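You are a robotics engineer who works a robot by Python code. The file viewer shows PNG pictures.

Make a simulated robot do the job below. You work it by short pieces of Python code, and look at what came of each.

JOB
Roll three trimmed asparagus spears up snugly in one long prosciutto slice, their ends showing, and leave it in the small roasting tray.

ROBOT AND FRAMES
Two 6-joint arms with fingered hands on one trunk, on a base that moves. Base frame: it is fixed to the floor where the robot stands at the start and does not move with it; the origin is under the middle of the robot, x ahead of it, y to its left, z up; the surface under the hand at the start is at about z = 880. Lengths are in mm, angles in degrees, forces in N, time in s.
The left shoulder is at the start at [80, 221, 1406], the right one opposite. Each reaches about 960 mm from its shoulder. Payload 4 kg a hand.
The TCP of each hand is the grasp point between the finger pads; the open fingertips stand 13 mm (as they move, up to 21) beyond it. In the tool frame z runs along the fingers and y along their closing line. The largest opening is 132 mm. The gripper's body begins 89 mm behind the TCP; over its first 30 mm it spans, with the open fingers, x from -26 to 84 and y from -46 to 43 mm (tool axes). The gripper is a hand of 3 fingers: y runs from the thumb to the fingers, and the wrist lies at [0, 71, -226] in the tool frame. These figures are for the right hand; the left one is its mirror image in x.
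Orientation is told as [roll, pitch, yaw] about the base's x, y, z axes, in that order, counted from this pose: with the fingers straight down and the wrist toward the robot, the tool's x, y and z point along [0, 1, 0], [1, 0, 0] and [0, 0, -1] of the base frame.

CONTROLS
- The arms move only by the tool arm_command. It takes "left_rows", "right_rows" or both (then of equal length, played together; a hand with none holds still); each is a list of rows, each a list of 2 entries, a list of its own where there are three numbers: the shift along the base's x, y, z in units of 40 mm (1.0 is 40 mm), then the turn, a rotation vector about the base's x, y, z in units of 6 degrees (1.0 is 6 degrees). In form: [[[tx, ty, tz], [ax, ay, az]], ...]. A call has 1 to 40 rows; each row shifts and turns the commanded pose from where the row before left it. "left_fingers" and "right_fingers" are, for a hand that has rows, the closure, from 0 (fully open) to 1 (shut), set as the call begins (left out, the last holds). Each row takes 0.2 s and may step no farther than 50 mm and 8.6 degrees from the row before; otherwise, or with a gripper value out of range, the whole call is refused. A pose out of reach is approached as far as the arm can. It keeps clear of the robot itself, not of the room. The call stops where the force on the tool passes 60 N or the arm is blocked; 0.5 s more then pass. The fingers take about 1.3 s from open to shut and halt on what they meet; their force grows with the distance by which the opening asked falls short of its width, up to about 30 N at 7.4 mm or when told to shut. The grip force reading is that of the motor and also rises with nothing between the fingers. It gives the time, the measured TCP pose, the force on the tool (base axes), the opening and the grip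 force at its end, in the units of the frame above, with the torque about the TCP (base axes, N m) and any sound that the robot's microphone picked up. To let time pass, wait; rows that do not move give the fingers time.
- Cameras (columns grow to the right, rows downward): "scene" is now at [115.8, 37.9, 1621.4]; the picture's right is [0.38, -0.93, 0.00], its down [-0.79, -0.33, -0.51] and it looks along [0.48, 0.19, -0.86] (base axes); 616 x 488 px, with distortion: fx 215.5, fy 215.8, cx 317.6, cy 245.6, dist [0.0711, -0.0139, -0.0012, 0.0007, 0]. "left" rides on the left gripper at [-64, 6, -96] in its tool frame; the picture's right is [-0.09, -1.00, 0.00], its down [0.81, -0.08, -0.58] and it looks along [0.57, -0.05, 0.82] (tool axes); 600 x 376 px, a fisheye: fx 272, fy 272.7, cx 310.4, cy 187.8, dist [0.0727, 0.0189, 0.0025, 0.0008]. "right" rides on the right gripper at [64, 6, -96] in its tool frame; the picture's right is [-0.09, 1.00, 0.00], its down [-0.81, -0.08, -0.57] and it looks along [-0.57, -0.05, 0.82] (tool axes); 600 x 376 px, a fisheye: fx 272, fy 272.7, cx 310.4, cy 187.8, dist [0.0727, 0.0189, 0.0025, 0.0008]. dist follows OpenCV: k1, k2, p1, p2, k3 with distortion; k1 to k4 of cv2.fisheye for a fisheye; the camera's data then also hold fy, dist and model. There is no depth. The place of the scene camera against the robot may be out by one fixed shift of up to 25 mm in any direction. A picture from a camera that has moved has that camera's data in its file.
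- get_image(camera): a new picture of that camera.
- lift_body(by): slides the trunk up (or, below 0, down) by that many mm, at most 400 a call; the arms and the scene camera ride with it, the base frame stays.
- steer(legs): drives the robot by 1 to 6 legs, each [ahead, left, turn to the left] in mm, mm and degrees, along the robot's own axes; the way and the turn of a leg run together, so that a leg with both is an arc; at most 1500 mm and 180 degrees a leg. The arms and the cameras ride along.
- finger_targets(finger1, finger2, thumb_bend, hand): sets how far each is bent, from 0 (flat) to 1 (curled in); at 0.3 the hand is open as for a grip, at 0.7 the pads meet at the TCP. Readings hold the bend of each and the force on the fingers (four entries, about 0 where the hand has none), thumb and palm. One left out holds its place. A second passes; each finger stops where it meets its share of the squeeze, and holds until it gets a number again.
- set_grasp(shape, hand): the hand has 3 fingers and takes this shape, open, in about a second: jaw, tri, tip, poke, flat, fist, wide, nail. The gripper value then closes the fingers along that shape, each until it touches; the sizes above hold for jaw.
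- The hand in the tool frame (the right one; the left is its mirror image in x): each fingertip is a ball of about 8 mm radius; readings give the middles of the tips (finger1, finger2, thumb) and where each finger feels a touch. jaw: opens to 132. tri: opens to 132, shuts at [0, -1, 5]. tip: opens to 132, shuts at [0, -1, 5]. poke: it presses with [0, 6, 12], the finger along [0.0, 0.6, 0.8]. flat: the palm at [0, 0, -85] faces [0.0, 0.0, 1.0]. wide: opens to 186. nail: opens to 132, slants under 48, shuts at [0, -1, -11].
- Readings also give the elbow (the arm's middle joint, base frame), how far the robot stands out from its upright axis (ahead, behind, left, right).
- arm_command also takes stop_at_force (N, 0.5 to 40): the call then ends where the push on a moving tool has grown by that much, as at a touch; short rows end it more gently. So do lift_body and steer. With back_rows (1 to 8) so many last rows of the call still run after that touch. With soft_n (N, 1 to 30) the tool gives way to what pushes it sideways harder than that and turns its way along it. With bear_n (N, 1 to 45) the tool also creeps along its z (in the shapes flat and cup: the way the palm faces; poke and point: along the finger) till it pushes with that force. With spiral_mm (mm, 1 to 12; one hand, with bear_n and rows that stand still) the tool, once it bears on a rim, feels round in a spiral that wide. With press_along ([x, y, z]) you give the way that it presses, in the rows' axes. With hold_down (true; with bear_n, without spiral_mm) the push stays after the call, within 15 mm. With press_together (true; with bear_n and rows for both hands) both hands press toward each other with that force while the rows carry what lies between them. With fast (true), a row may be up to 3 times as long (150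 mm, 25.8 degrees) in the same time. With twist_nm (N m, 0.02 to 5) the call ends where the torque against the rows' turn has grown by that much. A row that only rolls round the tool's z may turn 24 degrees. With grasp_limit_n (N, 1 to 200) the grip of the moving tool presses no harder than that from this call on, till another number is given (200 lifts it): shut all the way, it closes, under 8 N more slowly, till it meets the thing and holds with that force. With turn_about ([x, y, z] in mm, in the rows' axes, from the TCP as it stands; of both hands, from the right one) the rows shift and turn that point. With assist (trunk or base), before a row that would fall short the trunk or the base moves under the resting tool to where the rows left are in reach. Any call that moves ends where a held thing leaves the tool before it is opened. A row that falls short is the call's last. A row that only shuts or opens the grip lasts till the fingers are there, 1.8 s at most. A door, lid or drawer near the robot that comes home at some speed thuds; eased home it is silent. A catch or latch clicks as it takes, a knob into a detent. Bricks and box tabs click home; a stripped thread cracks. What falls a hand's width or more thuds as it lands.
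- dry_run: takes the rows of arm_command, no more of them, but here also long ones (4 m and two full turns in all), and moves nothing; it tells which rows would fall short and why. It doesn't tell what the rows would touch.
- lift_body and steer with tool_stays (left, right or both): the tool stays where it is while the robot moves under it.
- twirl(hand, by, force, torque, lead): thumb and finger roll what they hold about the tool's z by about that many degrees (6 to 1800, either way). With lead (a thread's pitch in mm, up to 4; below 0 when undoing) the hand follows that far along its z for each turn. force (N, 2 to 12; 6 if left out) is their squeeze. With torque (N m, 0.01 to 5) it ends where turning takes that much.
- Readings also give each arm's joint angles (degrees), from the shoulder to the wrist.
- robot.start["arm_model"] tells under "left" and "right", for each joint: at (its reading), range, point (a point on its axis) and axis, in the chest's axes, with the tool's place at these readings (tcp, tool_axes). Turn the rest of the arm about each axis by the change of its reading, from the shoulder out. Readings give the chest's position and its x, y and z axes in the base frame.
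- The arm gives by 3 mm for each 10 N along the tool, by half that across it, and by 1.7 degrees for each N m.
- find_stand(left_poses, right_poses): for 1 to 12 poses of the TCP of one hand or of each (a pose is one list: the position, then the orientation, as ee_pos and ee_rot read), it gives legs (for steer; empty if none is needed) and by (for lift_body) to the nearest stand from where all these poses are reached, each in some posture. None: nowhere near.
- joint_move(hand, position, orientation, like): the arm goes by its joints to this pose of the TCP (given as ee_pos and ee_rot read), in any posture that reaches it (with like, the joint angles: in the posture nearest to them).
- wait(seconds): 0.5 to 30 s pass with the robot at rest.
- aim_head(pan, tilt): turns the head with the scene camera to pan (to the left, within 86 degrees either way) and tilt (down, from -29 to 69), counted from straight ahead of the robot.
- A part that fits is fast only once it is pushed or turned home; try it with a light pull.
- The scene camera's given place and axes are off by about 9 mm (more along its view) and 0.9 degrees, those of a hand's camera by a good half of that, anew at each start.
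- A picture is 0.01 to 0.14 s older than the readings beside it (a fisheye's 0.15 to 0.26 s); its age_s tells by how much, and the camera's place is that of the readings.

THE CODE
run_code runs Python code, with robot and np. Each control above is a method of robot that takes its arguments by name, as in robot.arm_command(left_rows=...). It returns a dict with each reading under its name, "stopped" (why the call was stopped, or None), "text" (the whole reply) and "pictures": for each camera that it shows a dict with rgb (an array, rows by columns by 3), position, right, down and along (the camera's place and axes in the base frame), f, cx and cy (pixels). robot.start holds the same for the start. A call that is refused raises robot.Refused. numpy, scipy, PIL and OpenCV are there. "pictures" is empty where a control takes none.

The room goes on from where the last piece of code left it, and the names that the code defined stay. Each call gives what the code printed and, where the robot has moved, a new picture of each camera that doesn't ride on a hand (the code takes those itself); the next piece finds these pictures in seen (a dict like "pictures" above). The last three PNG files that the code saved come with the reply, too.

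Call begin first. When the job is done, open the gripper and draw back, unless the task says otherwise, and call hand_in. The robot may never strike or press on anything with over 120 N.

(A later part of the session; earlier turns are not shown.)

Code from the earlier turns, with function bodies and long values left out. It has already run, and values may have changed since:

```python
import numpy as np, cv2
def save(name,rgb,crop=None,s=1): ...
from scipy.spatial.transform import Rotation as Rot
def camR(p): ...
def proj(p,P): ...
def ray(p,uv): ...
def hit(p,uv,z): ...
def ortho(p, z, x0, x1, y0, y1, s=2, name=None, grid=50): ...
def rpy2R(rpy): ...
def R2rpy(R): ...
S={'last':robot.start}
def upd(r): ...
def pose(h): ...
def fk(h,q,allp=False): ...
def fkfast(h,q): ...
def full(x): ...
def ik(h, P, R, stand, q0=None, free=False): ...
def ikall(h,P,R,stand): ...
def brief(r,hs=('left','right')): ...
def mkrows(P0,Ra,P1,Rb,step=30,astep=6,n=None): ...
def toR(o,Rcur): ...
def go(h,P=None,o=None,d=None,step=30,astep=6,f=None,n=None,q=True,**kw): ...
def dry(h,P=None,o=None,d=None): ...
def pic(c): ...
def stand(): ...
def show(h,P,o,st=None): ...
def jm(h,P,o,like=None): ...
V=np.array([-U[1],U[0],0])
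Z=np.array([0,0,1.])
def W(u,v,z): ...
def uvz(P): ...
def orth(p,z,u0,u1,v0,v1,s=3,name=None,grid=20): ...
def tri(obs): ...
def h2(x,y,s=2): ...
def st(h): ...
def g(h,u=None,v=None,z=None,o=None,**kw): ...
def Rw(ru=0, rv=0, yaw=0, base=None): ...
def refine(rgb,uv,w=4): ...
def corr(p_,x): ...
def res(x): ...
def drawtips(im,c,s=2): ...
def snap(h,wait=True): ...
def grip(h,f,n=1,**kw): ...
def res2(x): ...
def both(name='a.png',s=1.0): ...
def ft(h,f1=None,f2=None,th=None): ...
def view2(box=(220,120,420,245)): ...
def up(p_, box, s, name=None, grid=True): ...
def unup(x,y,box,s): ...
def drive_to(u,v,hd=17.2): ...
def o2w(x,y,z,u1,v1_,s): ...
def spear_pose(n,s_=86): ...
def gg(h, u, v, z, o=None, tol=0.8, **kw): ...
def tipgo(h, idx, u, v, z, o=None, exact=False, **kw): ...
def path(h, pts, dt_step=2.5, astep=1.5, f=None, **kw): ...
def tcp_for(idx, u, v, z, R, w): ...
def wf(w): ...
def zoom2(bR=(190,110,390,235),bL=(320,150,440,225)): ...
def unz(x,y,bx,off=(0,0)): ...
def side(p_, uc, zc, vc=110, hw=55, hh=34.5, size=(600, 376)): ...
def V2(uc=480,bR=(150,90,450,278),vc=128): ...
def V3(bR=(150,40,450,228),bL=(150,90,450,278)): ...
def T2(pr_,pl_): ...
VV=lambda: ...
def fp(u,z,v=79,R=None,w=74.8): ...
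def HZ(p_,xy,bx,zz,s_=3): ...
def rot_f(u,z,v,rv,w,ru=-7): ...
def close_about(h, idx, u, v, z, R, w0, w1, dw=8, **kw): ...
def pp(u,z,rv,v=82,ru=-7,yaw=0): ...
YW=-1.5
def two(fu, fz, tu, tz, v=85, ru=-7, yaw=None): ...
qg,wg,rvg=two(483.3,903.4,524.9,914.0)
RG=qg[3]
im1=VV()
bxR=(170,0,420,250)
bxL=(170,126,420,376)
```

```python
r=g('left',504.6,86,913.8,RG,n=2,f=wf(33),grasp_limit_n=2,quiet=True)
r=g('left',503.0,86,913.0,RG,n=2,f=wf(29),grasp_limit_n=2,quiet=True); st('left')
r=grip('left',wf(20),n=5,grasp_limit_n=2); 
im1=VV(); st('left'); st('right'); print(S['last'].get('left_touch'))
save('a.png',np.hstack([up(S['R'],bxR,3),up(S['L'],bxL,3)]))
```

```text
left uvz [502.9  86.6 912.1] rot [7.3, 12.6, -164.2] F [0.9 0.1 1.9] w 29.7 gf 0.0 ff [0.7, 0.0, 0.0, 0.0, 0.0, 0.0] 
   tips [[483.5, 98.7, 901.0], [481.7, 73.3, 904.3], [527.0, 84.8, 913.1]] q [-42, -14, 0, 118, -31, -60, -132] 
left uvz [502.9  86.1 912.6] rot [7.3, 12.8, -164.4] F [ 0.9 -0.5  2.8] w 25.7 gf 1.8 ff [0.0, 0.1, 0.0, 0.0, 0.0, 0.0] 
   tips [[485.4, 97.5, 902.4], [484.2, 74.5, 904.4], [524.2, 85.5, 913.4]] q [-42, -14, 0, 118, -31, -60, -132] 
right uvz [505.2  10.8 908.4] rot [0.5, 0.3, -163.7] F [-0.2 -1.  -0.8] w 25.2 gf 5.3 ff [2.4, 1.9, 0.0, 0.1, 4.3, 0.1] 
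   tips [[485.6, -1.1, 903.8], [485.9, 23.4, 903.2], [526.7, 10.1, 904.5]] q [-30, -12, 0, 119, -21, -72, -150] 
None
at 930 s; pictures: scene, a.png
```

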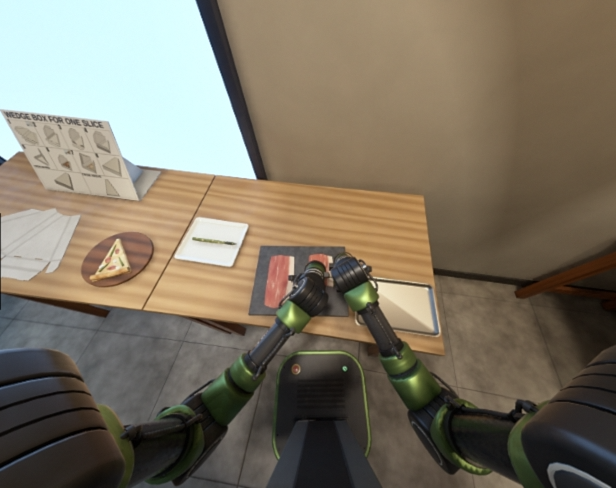

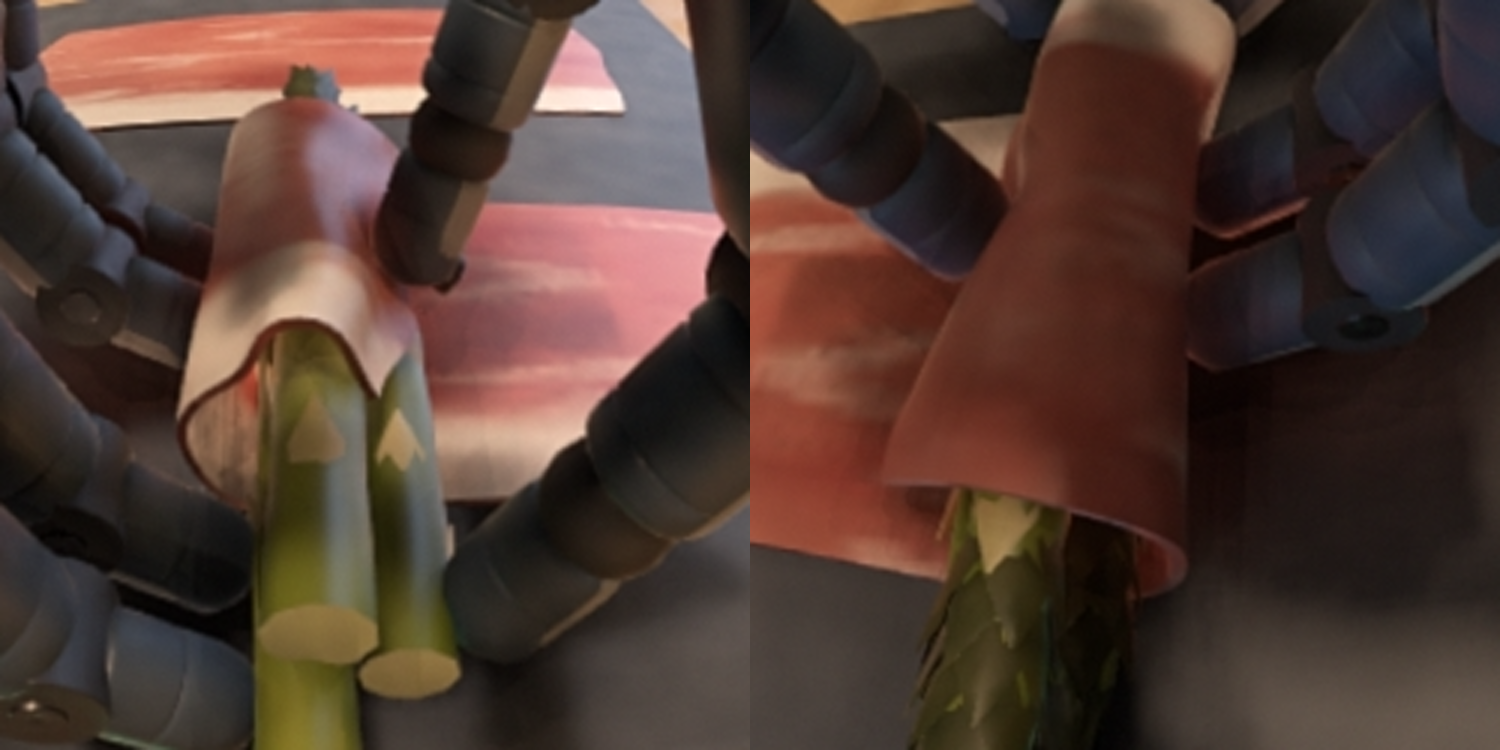

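```python
q1,w1,rv1=two(483.5,904.3,530,919,v=85,ru=-6)
q2,w2,rv2=two(483.5,905,528,927,v=84,ru=-4)
print(np.round(q1[:3],1),w1,rv1,np.round(q2[:3],1),w2,rv2)
dry('left',W(*q2[:3]),q2[3])
r=g('left',*q1,n=3,f=wf(33),quiet=True)
im1=VV(); st('left')
save('a.png',np.hstack([up(S['R'],bxR,3),up(S['L'],bxL,3)]))
```

```text
[505.2  85.5 915.9] 32.36822736167475 -16.368316601425295 [503.6  84.4 919.9] 33.241212716854534 -25.152687928398983
every row is in reach
left fingertips at the last pose, as now bent (base frame): [[439.0, 234.0, 905.0], [445.0, 210.0, 907.0], [477.0, 232.0, 924.0]]
left uvz [505.6  84.3 915.2] rot [6.0, 16.3, -164.6] F [0.1 0.1 0.1] w 31.7 gf 0.0 ff [0.1, 0.1, 0.0, 0.0, 0.0, 0.0] 
   tips [[484.3, 97.0, 901.9], [484.1, 72.5, 903.3], [531.5, 83.0, 918.6]] q [-44, -15, 0, 118, -36, -58, -129]
at 935 s; pictures: scene, a.png
```

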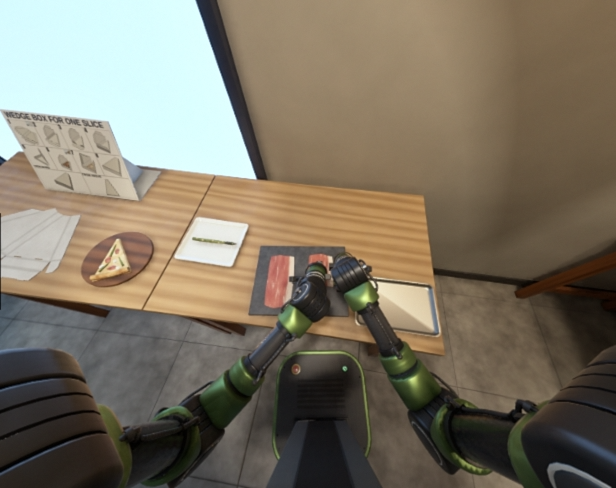

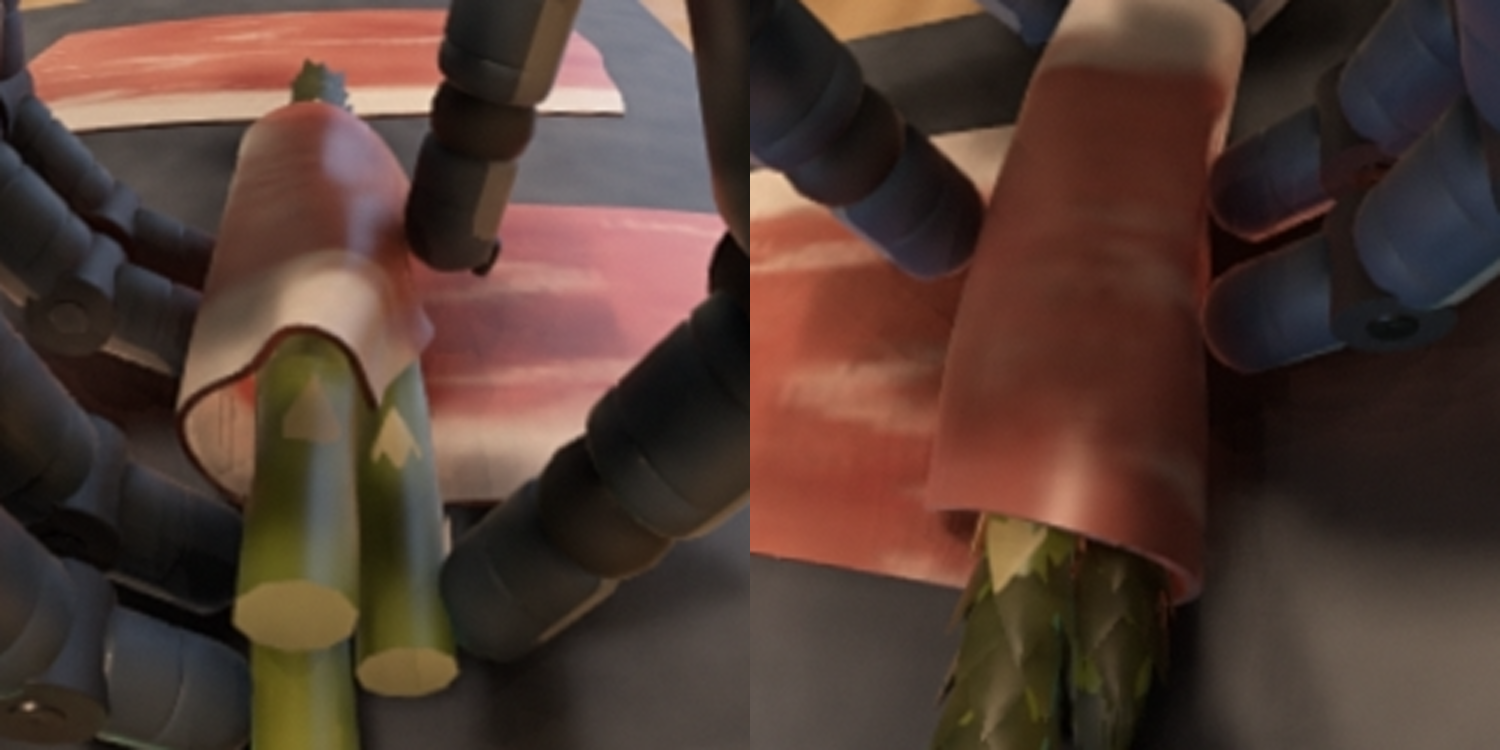

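```python
def twow(fu,fz,rv,w,v=84,ru=-6):
    R=Rw(ru,rv,YW); return (*tcp_for('f',fu,v,fz,R,w),R)
r=path('left',[twow(484.2,906.5,-14,32),twow(485.5,910.5,-11,32),twow(488.3,915,-7,32)],dt_step=1.3,astep=1.2)
im1=VV(); st('left')
save('a.png',np.hstack([up(S['R'],bxR,3),up(S['L'],bxL,3)]))
```

```text
left uvz [511.5  83.3 921.8] rot [5.9, 6.8, -164.5] F [1.2 0.1 0. ] w 31.7 gf 0.1 ff [0.0, 0.1, 0.1, 0.0, 0.0, 0.1] 
   tips [[488.3, 96.1, 912.3], [486.5, 71.5, 913.6], [537.6, 82.1, 920.9]] q [-40, -10, 0, 117, -25, -67, -139] 
left uvz [511.5  83.4 922.1] rot [6.0, 6.8, -164.5] F [ 0.1 -0.4  0.5] w 31.7 gf 0.1 ff [0.0, 0.0, 0.1, 0.0, 0.0, 0.0] 
   tips [[488.3, 96.2, 912.5], [486.5, 71.6, 913.9], [537.6, 82.2, 921.2]] q [-40, -10, 0, 117, -25, -67, -139]
at 942 s; pictures: scene, a.png
```

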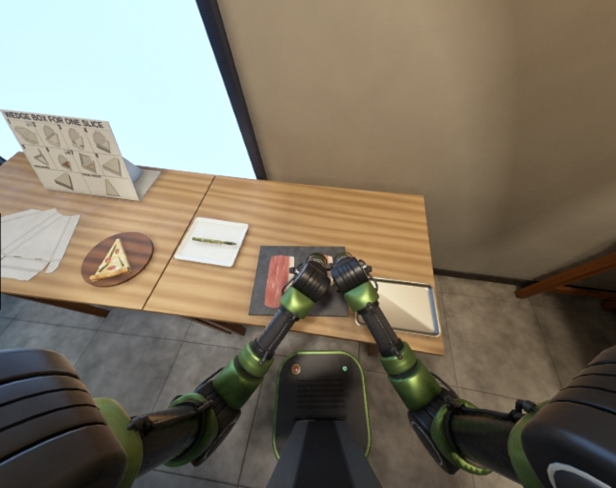

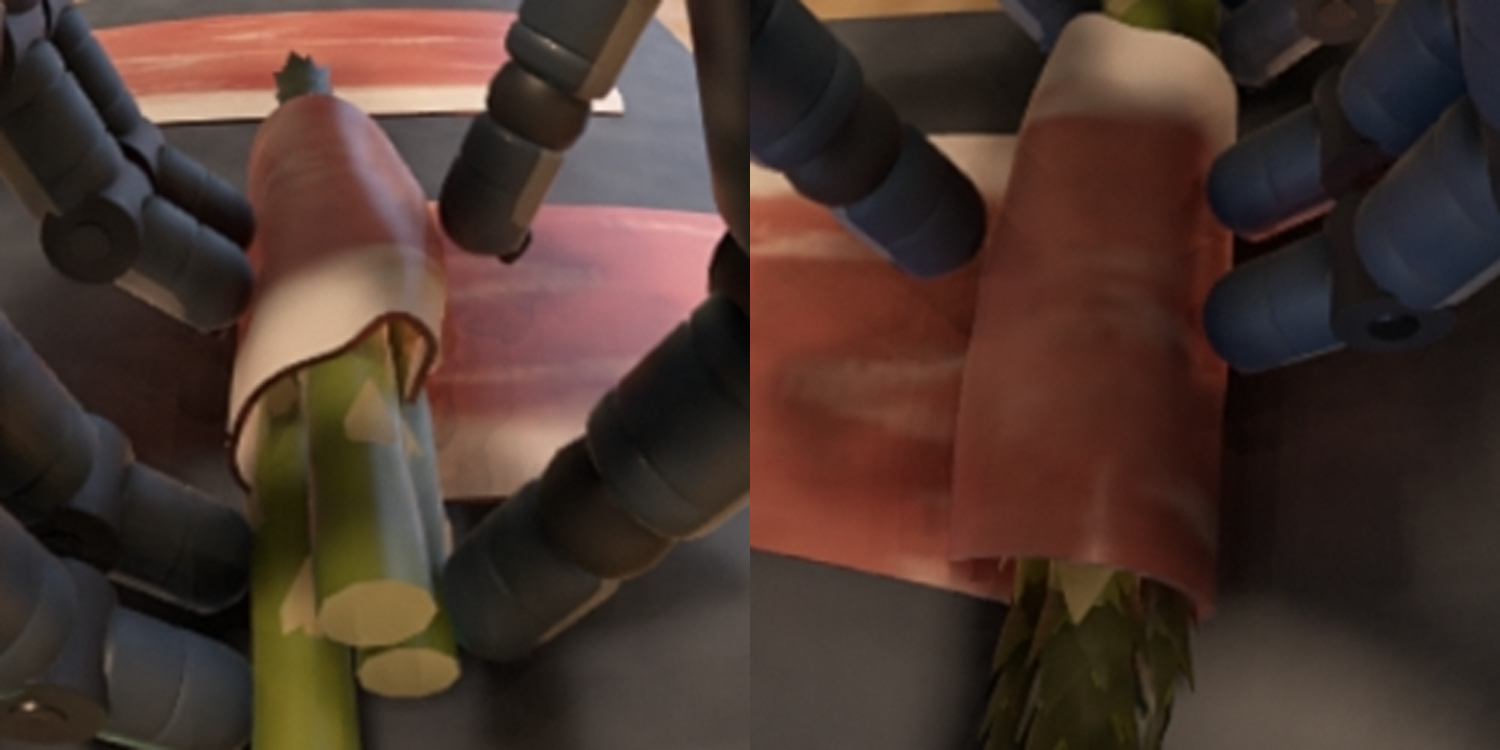

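```python
qa,wa,rva=two(489.5,914.5,527.5,924,v=84,ru=-6); qb,wb,rvb=two(490.3,914.8,522,922.3,v=84,ru=-6)
print(np.round(qa[:3],1),wa,rva,np.round(qb[:3],1),wb,rvb)
RG=qb[3]
r=g('left',*twow(487.5,914.3,rvb,31.7),step=1.5,astep=1.5,quiet=True)
r=g('left',*twow(487.5,914.3,rvb,26.5),n=2,f=wf(26.5),quiet=True)
r=g('left',*twow(488,914.5,rvb,21.5),n=2,f=wf(21.5),quiet=True); st('left')
r=gg('left',*qb,n=2)
r=grip('left',wf(11),n=5,grasp_limit_n=2)
im1=VV(); st('left'); st('right')
save('a.png',np.hstack([up(S['R'],bxR,3),up(S['L'],bxL,3)]))
```

```text
[507.2  84.5 923.6] 22.769503443367775 -12.57331949945229 [505.   84.5 922.9] 16.175143898377478 -11.551862475581265
left uvz [505.7  83.8 923. ] rot [5.8, 11.5, -164.8] F [-0.1  0.2  0.5] w 20.1 gf 1.3 ff [0.0, 0.1, 0.0, 0.0, 0.0, 0.0] 
   tips [[489.6, 95.8, 913.8], [488.1, 72.2, 915.4], [524.2, 82.2, 923.1]] q [-42, -12, 0, 119, -30, -63, -135] 
left uvz [504.9  84.8 922.3] rot [6.4, 11.3, -164.3] F [ 1.2 -0.8 -0.5] w 18.0 gf 1.9 ff [0.1, 0.0, 0.0, 0.1, 0.1, 0.1] 
   tips [[490.0, 96.7, 912.7], [489.7, 72.7, 916.2], [522.3, 84.2, 921.8]] q [-42, -13, 0, 119, -30, -63, -135] 
right uvz [505.3  10.8 908.6] rot [0.5, 0.3, -163.7] F [ 0.  -0.3  0. ] w 25.9 gf 4.6 ff [2.2, 1.9, 0.0, 0.0, 4.3, 0.0] 
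   tips [[484.6, -0.4, 903.6], [486.0, 23.4, 903.4], [526.5, 10.8, 905.5]] q [-30, -12, 0, 119, -21, -72, -150]
at 953 s; pictures: scene, a.png
```

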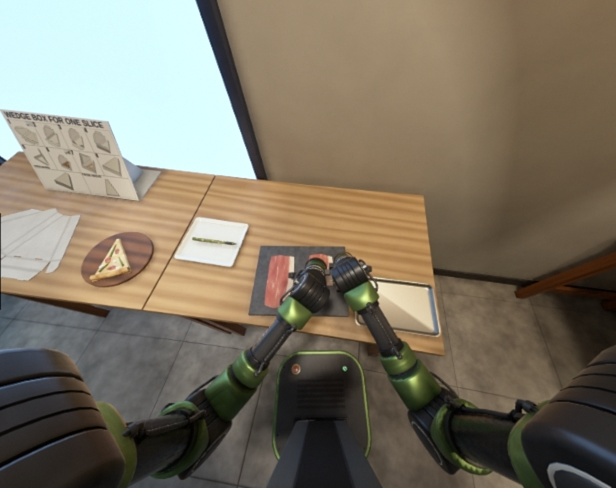

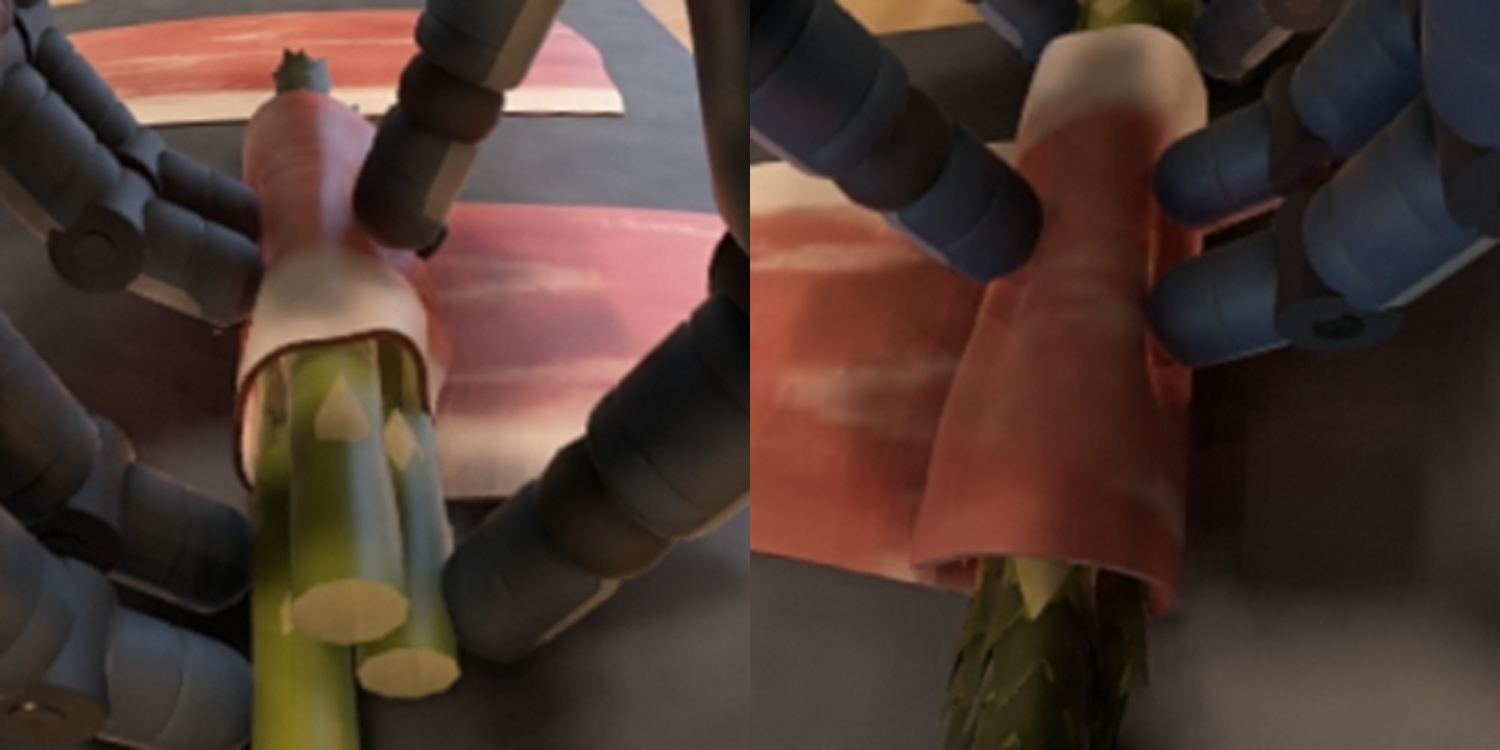

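```python
r=grip('right',wf(36),n=3); r=grip('right',wf(70),n=3)
im1=VV()
RO=Rw(22,0,-3)
dry('right',W(522,-28,935),RO)
r=path('right',[(507,0,925,Rw(5,0,-1)),(522,-28,935,RO)],dt_step=4,astep=2.5,f=0.15)
def VW(uc=520):
    a=snap('right'); b=snap('left',False); S['R'],S['L']=a,b
    return np.hstack([side(a,uc,915,40,hw=50,hh=37.5,size=(666,500)),cv2.resize(up(b,(170,126,420,376),2)[:,::-1],(500,500))])
save('a.png',np.vstack([im1[:,:1166],VW()]))
save('b.png',S['R']['rgb'][::-1,::-1],None,1.5)
```

```text
every row is in reach
right fingertips at the last pose, as now bent (base frame): [[468.0, 107.0, 926.0], [461.0, 129.0, 936.0], [549.0, 139.0, 932.0]]
right uvz [520.5 -28.2 935. ] rot [-22.1, -0.3, -166.3] F [ 0.2 -0.2 -0.1] w 112.2 gf 0.1 ff [0.0, 0.1, 0.0, 0.0, 0.0, 0.1] 
   tips [[456.3, -33.3, 925.0], [458.5, -11.5, 935.4], [585.9, -31.0, 931.5]] q [-5, -15, 0, 124, 12, -65, -164]
at 963 s; pictures: scene, a.png, b.png
```

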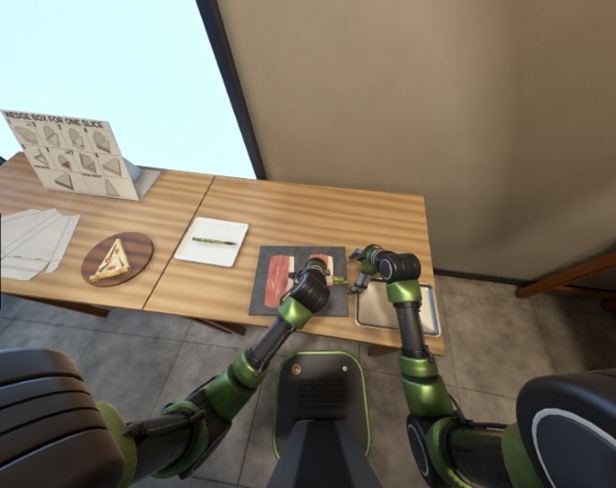

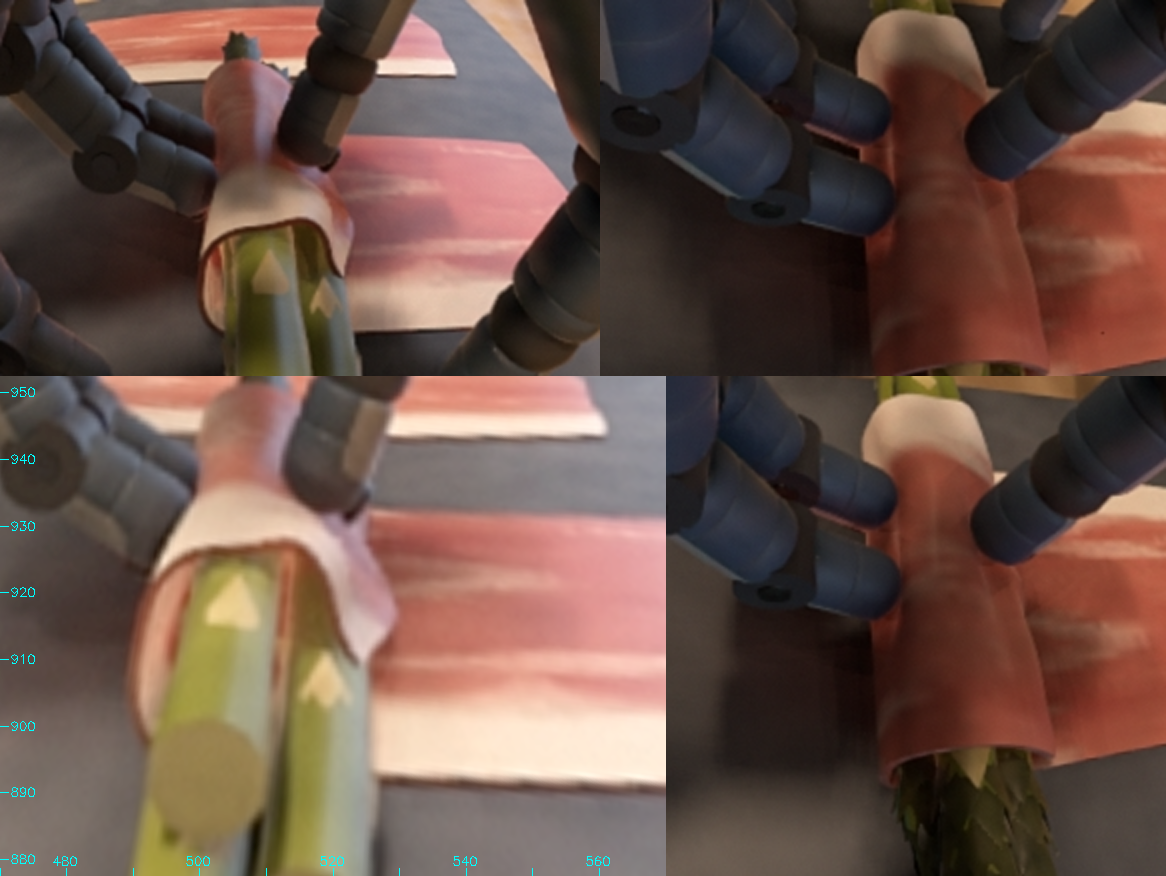

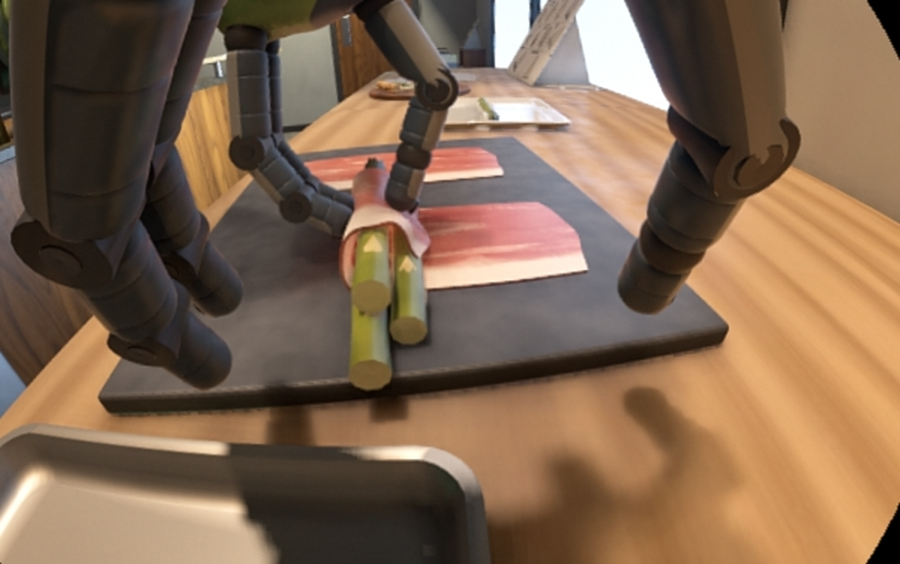

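```python
FB=(0,0,600,376)
print('T',HZ(S['R'],(372,293),FB,914,1.5),'R',HZ(S['R'],(370,373),FB,899,1.5),'F',HZ(S['R'],(408,328),FB,899,1.5))
a=orth(S['R'],899.5,470,550,-30,190,4); b=orth(S['L'],899.5,470,550,-30,190,4)
save('a.png',np.vstack([a,b]))
save('b.png',up(S['L'],(200,226,400,376),4))
st('left')
```

```text
T [503.8  10.  914. ] R [500.3 -15.3 899. ] F [515.4   5.9 899. ]
left uvz [505.1  84.5 922.8] rot [6.4, 11.4, -164.3] F [-0.4  0.3 -0.6] w 16.9 gf 1.9 ff [0.0, 0.1, 0.0, 0.0, 0.0, 0.1] 
   tips [[491.3, 97.0, 913.3], [489.8, 72.4, 916.7], [522.4, 84.0, 922.3]] q [-42, -13, 0, 119, -30, -63, -135]
at 963 s; pictures: a.png, b.png
```

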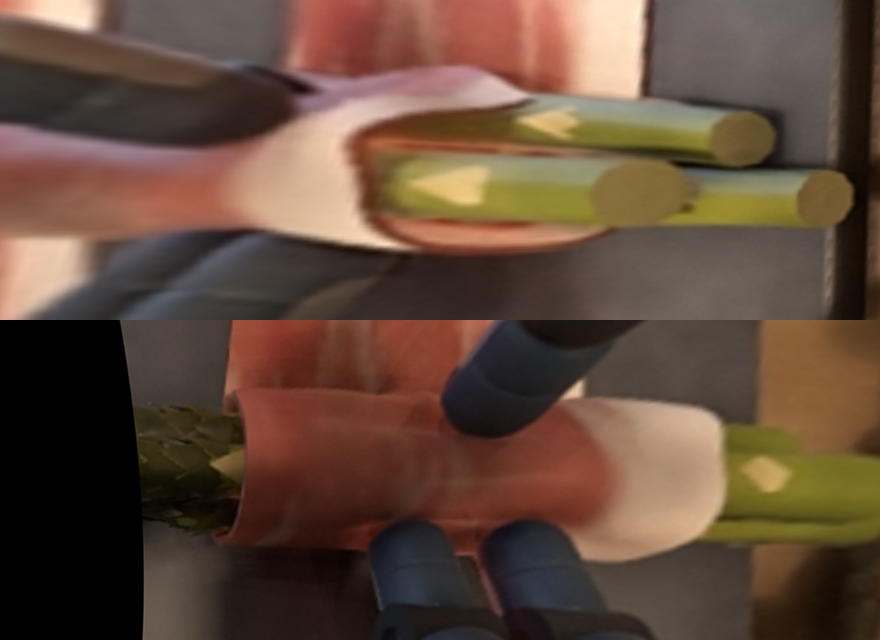

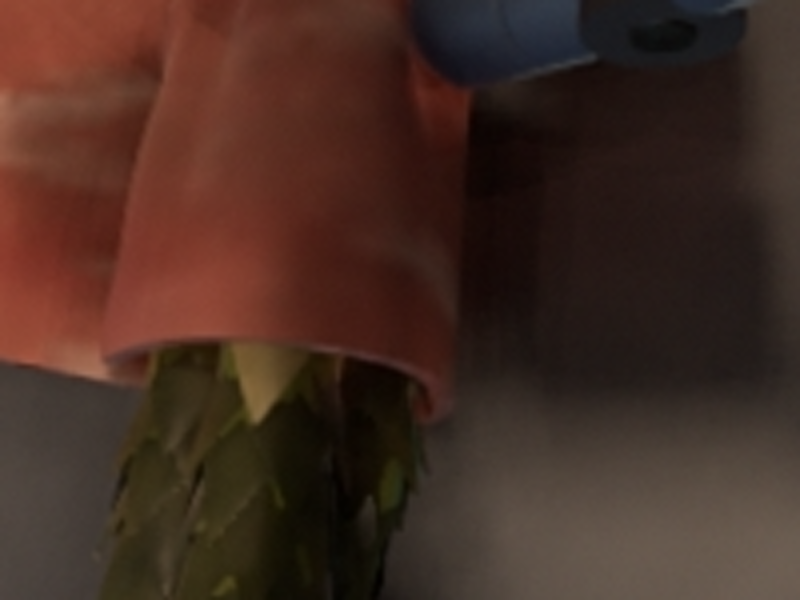

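```python
Pg,Rg=pose('left'); Pg=uvz(Pg); Tg=np.array([507.8,913.0]); Fg=np.array([518.3,899.7])
AX=Rot.from_rotvec(Z*YW,degrees=True).apply(V)
def rollpose(psi,PSI=64,dz=0):
    s_=psi/PSI; th=np.radians(128-71*s_); rho=16.9-2.3*min(1,psi/22)
    F_=Fg+np.array([9.4*s_,1.0*max(0,s_-0.5)*2]); T_=F_+rho*np.array([np.cos(th),np.sin(th)])
    off=np.array([Pg[0]-Tg[0],Pg[2]-Tg[1]]); c_,s2_=np.cos(np.radians(psi)),np.sin(np.radians(psi))
    o2=np.array([c_*off[0]+s2_*off[1],-s2_*off[0]+c_*off[1]]); P_=T_+o2
    return (P_[0],Pg[1]-0.026*(P_[0]-Pg[0]),P_[1]+dz,Rot.from_rotvec(AX*psi,degrees=True).as_matrix()@Rg)
for ps in (15,30,45,56,64):
    q_=rollpose(ps); print(ps,np.round(q_[:3],1)); dry('left',W(*q_[:3]),q_[3])
```

```text
15 [514.8  84.3 924.1]
every row is in reach
left fingertips at the last pose, as now bent (base frame): [[448.0, 238.0, 919.0], [455.0, 215.0, 921.0], [483.0, 235.0, 919.0]]
30 [524.1  84.  924.1]
every row is in reach
left fingertips at the last pose, as now bent (base frame): [[457.0, 240.0, 923.0], [464.0, 217.0, 925.0], [491.0, 237.0, 915.0]]
45 [532.9  83.8 923.2]
every row is in reach
left fingertips at the last pose, as now bent (base frame): [[466.0, 242.0, 927.0], [473.0, 220.0, 929.0], [496.0, 239.0, 911.0]]
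56 [539.1  83.6 921.5]
every row is in reach
left fingertips at the last pose, as now bent (base frame): [[472.0, 244.0, 928.0], [481.0, 222.0, 930.0], [500.0, 240.0, 906.0]]
64 [543.3  83.5 919.7]
every row is in reach
left fingertips at the last pose, as now bent (base frame): [[477.0, 246.0, 928.0], [486.0, 224.0, 930.0], [502.0, 241.0, 904.0]]
at 963 s; pictures: scene
```

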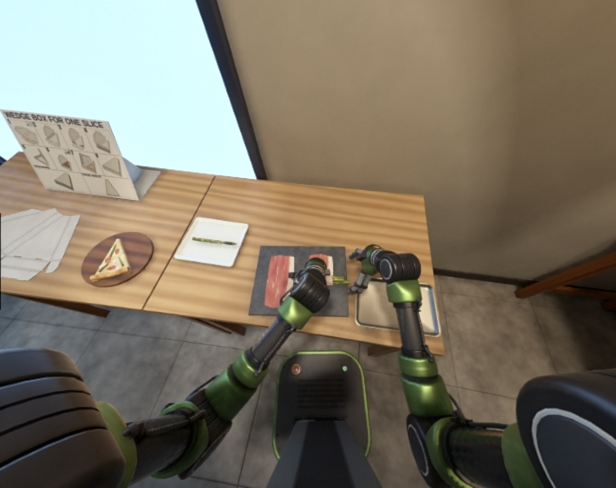

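```python
r=path('left',[rollpose(p_) for p_ in (5,10,15)],dt_step=1.5,astep=1.7)
im1=VW()
r=path('left',[rollpose(p_) for p_ in (20,25,30)],dt_step=1.5,astep=1.7)
im2=VW()
save('a.png',np.vstack([im1,im2]))
```

```text
left uvz [514.4  84.4 924.4] rot [6.4, -3.5, -164.3] F [1.  0.2 0.6] w 16.6 gf 1.6 ff [0.0, 0.0, 0.1, 0.0, 0.0, 0.1] 
   tips [[498.7, 96.9, 918.9], [498.1, 72.3, 922.3], [531.1, 83.9, 919.5]] q [-35, -4, 0, 114, -15, -77, -145] 
left uvz [525.2  83.7 922.9] rot [6.2, -18.5, -164.1] F [ 0.8 -0.4 -0.4] w 16.7 gf 2.4 ff [0.0, 0.1, 0.0, 0.0, 0.1, 0.1] 
   tips [[508.5, 96.2, 921.8], [508.9, 71.6, 925.0], [539.5, 82.8, 914.3]] q [-30, 6, 0, 105, -6, -89, -150]
at 969 s; pictures: scene, a.png
```

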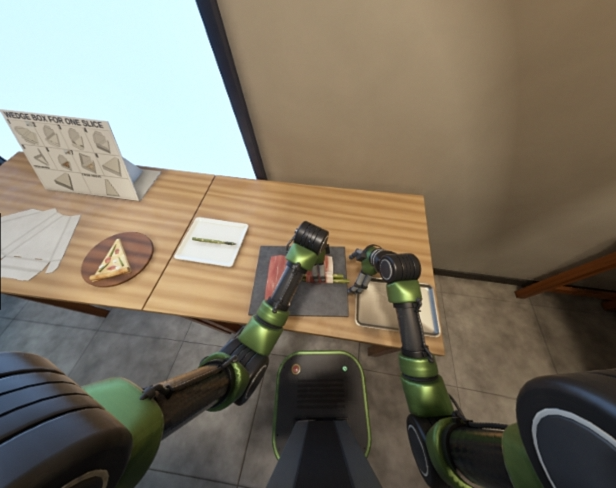

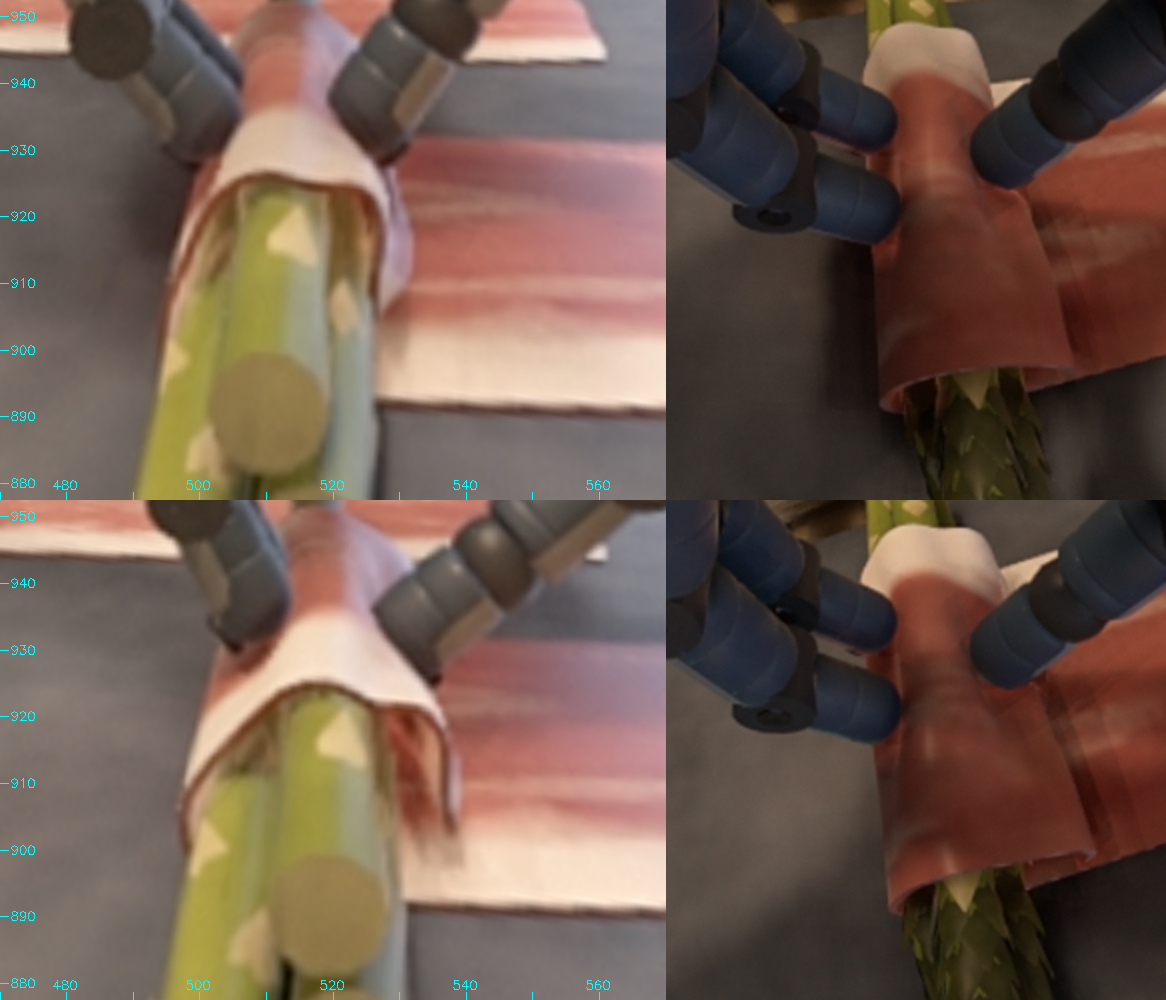

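```python
save('a.png',up(S['R'],(190,90,420,290),4))
save('b.png',S['L']['rgb'][::-1,::-1],None,1.6)
save('c.png',orth(S['R'],892.7,480,640,10,150,4))
```

```text
at 969 s; pictures: a.png, b.png, c.png
```

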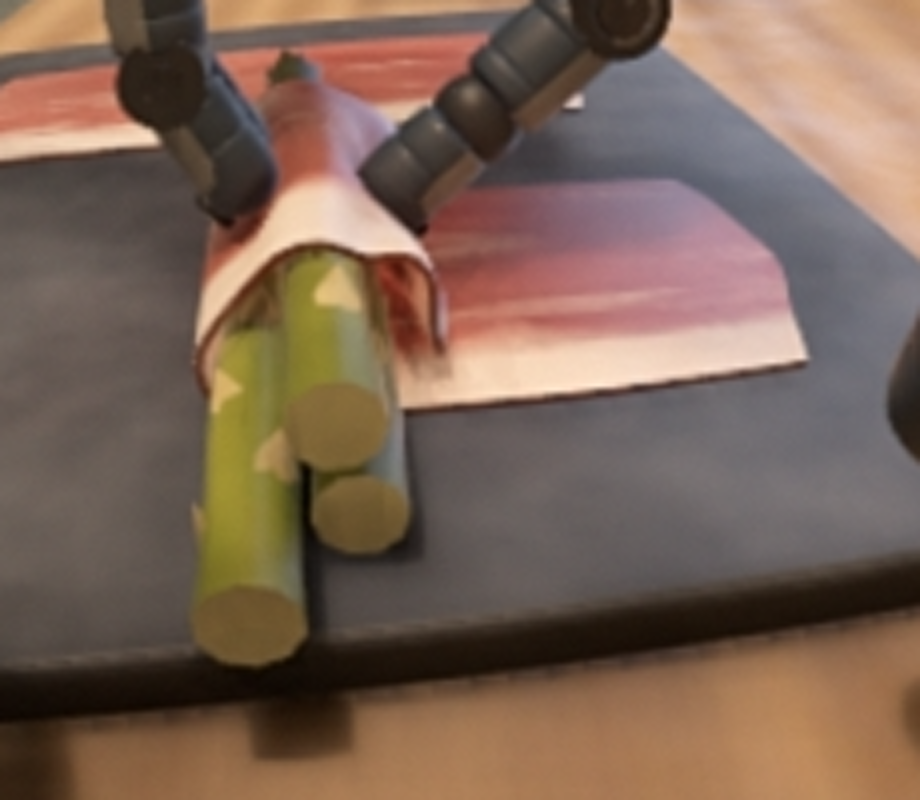

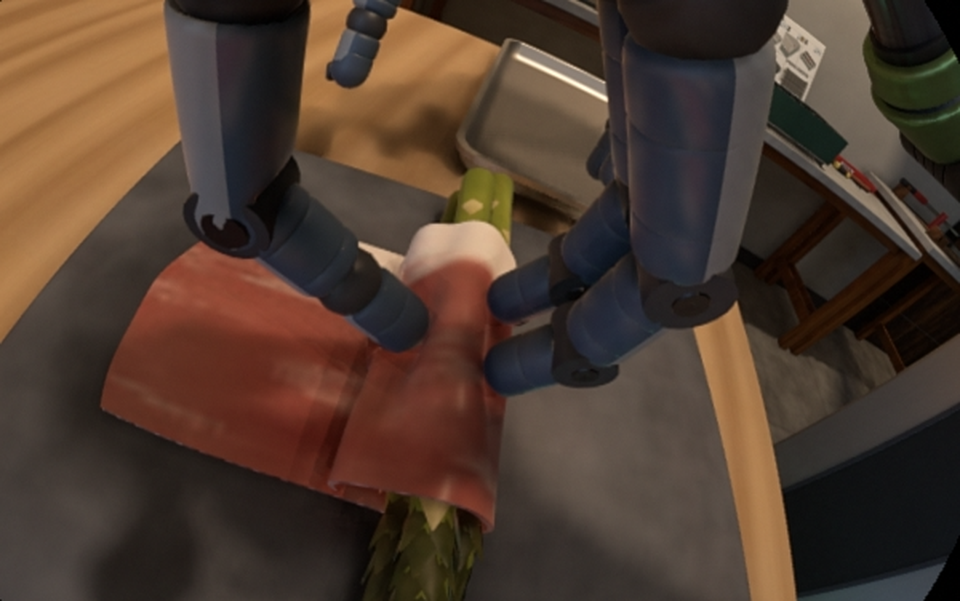

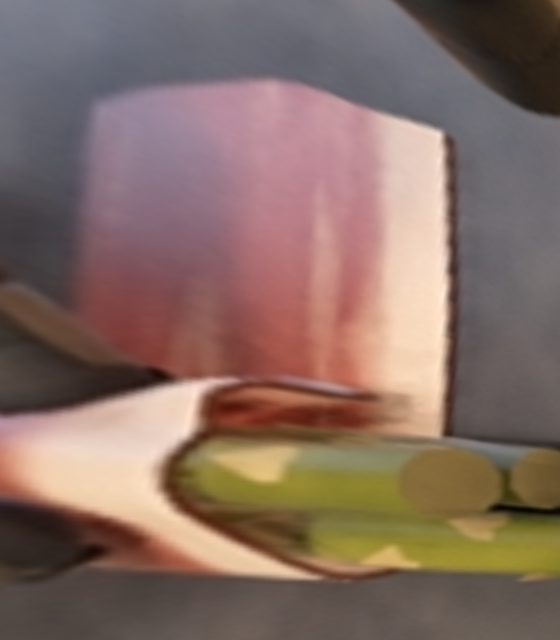

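```python
def VW(uc=530):
    a=snap('right'); b=snap('left',False); S['R'],S['L']=a,b
    return np.hstack([up(a,(210,110,390,270),3.125)[:500],cv2.resize(up(b,(150,126,400,376),2)[:,::-1],(500,500))])
r=path('left',[rollpose(p_) for p_ in (35,40,45)],dt_step=1.5,astep=1.7)
im1=VW()
save('a.png',im1)
```

```text
left uvz [533.3  83.8 923.5] rot [6.3, -33.6, -164.3] F [ 0.1 -0.8 -0.8] w 16.5 gf 1.2 ff [0.1, 0.0, 0.0, 0.1, 0.1, 0.1] 
   tips [[516.9, 96.4, 926.8], [518.1, 71.8, 929.8], [544.9, 83.0, 911.4]] q [-25, 14, 0, 92, 2, -98, -152]
at 972 s; pictures: scene, a.png
```

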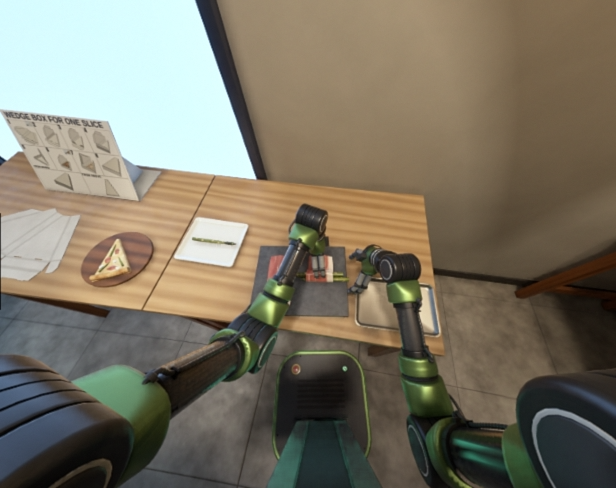

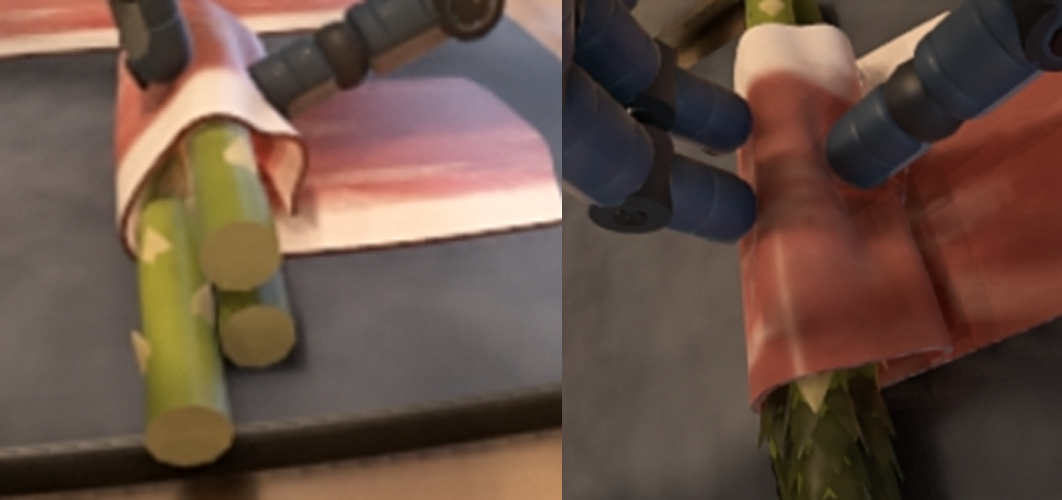

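```python
RO2=Rw(22,0,5)
dry('right',W(605,10,938),RO2)
r=path('right',[(560,-28,945,RO),(605,10,938,RO2)],dt_step=8,astep=2.5,f=0.85)
a=snap('right'); S['R']=a
save('a.png',a['rgb'][::-1,::-1],None,1.6)
x_,y_=proj(a,W(535,85,903))[0]; x_,y_=int(599-x_),int(375-y_)
save('b.png',up(a,(max(0,x_-100),max(0,y_-70),max(0,x_-100)+200,max(0,y_-70)+150),5))
```

```text
every row is in reach
right fingertips at the last pose, as now bent (base frame): [[521.0, 156.0, 928.0], [513.0, 176.0, 938.0], [635.0, 214.0, 935.0]]
right uvz [606.6  10.5 937.9] rot [-22.0, 0.3, -157.5] F [ 0.9  0.8 -0.3] w 22.3 gf 0.0 ff [0.0, 0.0, 0.0, 0.1, 0.1, 0.1] 
   tips [[589.4, -0.1, 928.8], [587.2, 21.9, 937.3], [624.7, 14.1, 934.8]] q [-8, 0, 0, 110, 16, -67, -170]
at 976 s; pictures: scene, a.png, b.png
```

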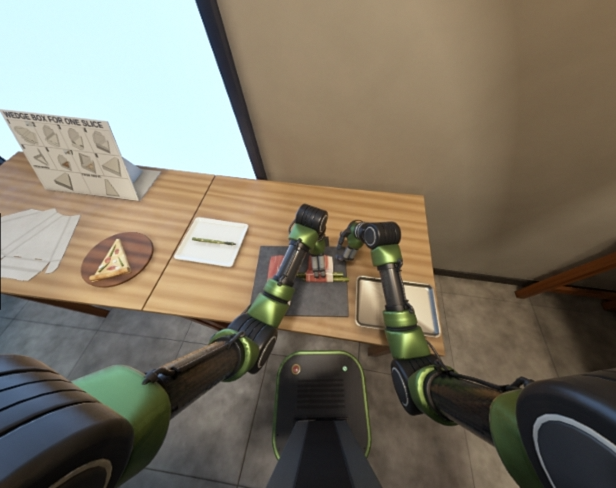

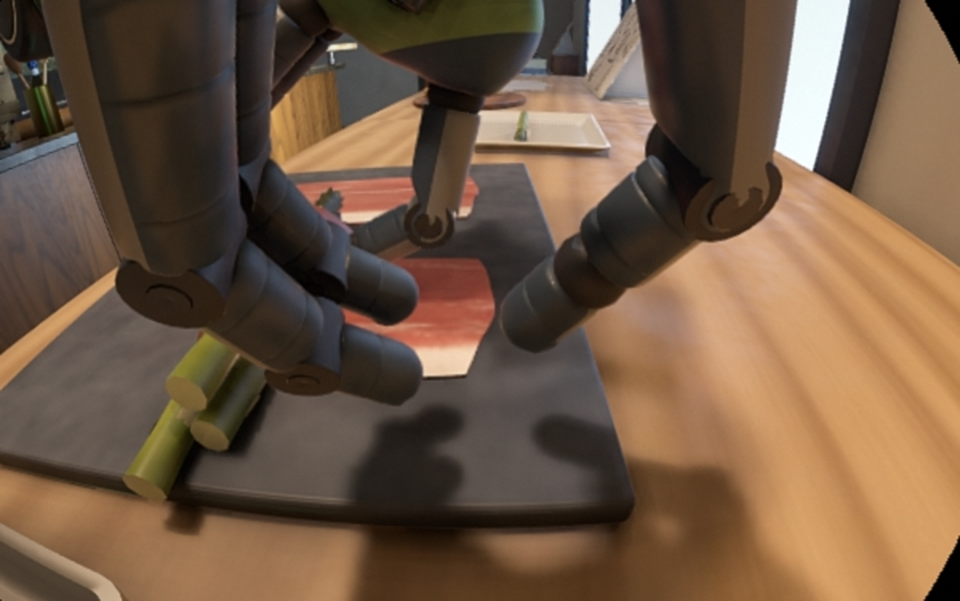

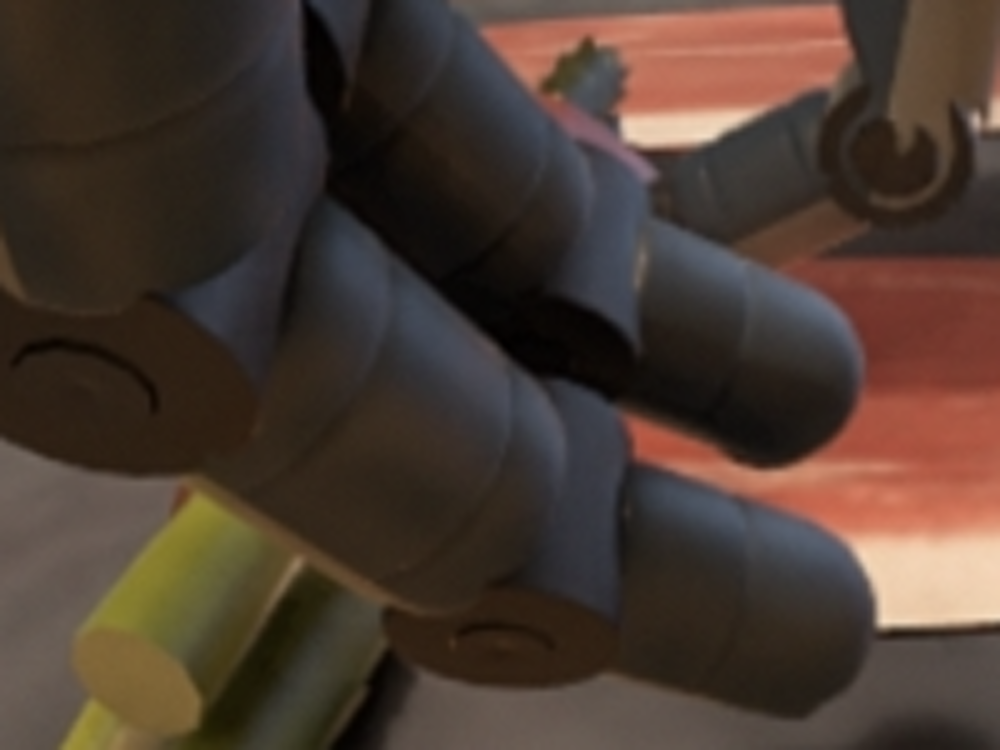

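```python
r=g('right',604,8,956,RO2,step=8,quiet=True)
r=ft('right',0,0,0); st('right')
r=g('right',600,10,935,Rw(26,0,3),step=5,astep=2.5)
def ZR(u=535,v=85,z=903,hw=100,hh=75,s_=5,h='right'):
    a=S['R'] if h=='right' else S['L']
    x_,y_=proj(a,W(u,v,z))[0]; x_,y_=int(599-x_),int(375-y_)
    x0_=min(max(0,x_-hw),600-2*hw); y0_=min(max(0,y_-hh),376-2*hh); S['bx'+h]=(x0_,y0_,x0_+2*hw,y0_+2*hh)
    return up(a,S['bx'+h],s_)
S['R']=snap('right')
save('a.png',S['R']['rgb'][::-1,::-1],None,1.6); save('b.png',ZR())
```

```text
right uvz [603.5  10.7 955.4] rot [-22.0, 0.1, -158.1] F [ 1.  -0.1  0.6] w 62.3 gf 0.0 ff [0.1, 0.0, 0.1, 0.0, 0.1, 0.0] 
   tips [[570.1, -0.2, 943.6], [568.8, 20.9, 953.5], [646.2, 16.8, 948.9]] q [-8, 0, 0, 113, 15, -70, -168] 
right uvz [599.2   8.4 935.9] rot [-26.1, 0.0, -159.8] F [-0.2 -0.   0.8] w 118.5 gf 0.0 ff [0.0, 0.2, 0.0, 0.0, 0.0, 0.0] 
   tips [[543.1, -2.8, 924.2], [541.7, 18.7, 934.9], [675.0, 13.3, 935.9]] q [-6, -2, 0, 110, 19, -65, -168]
at 981 s; pictures: scene, a.png, b.png
```

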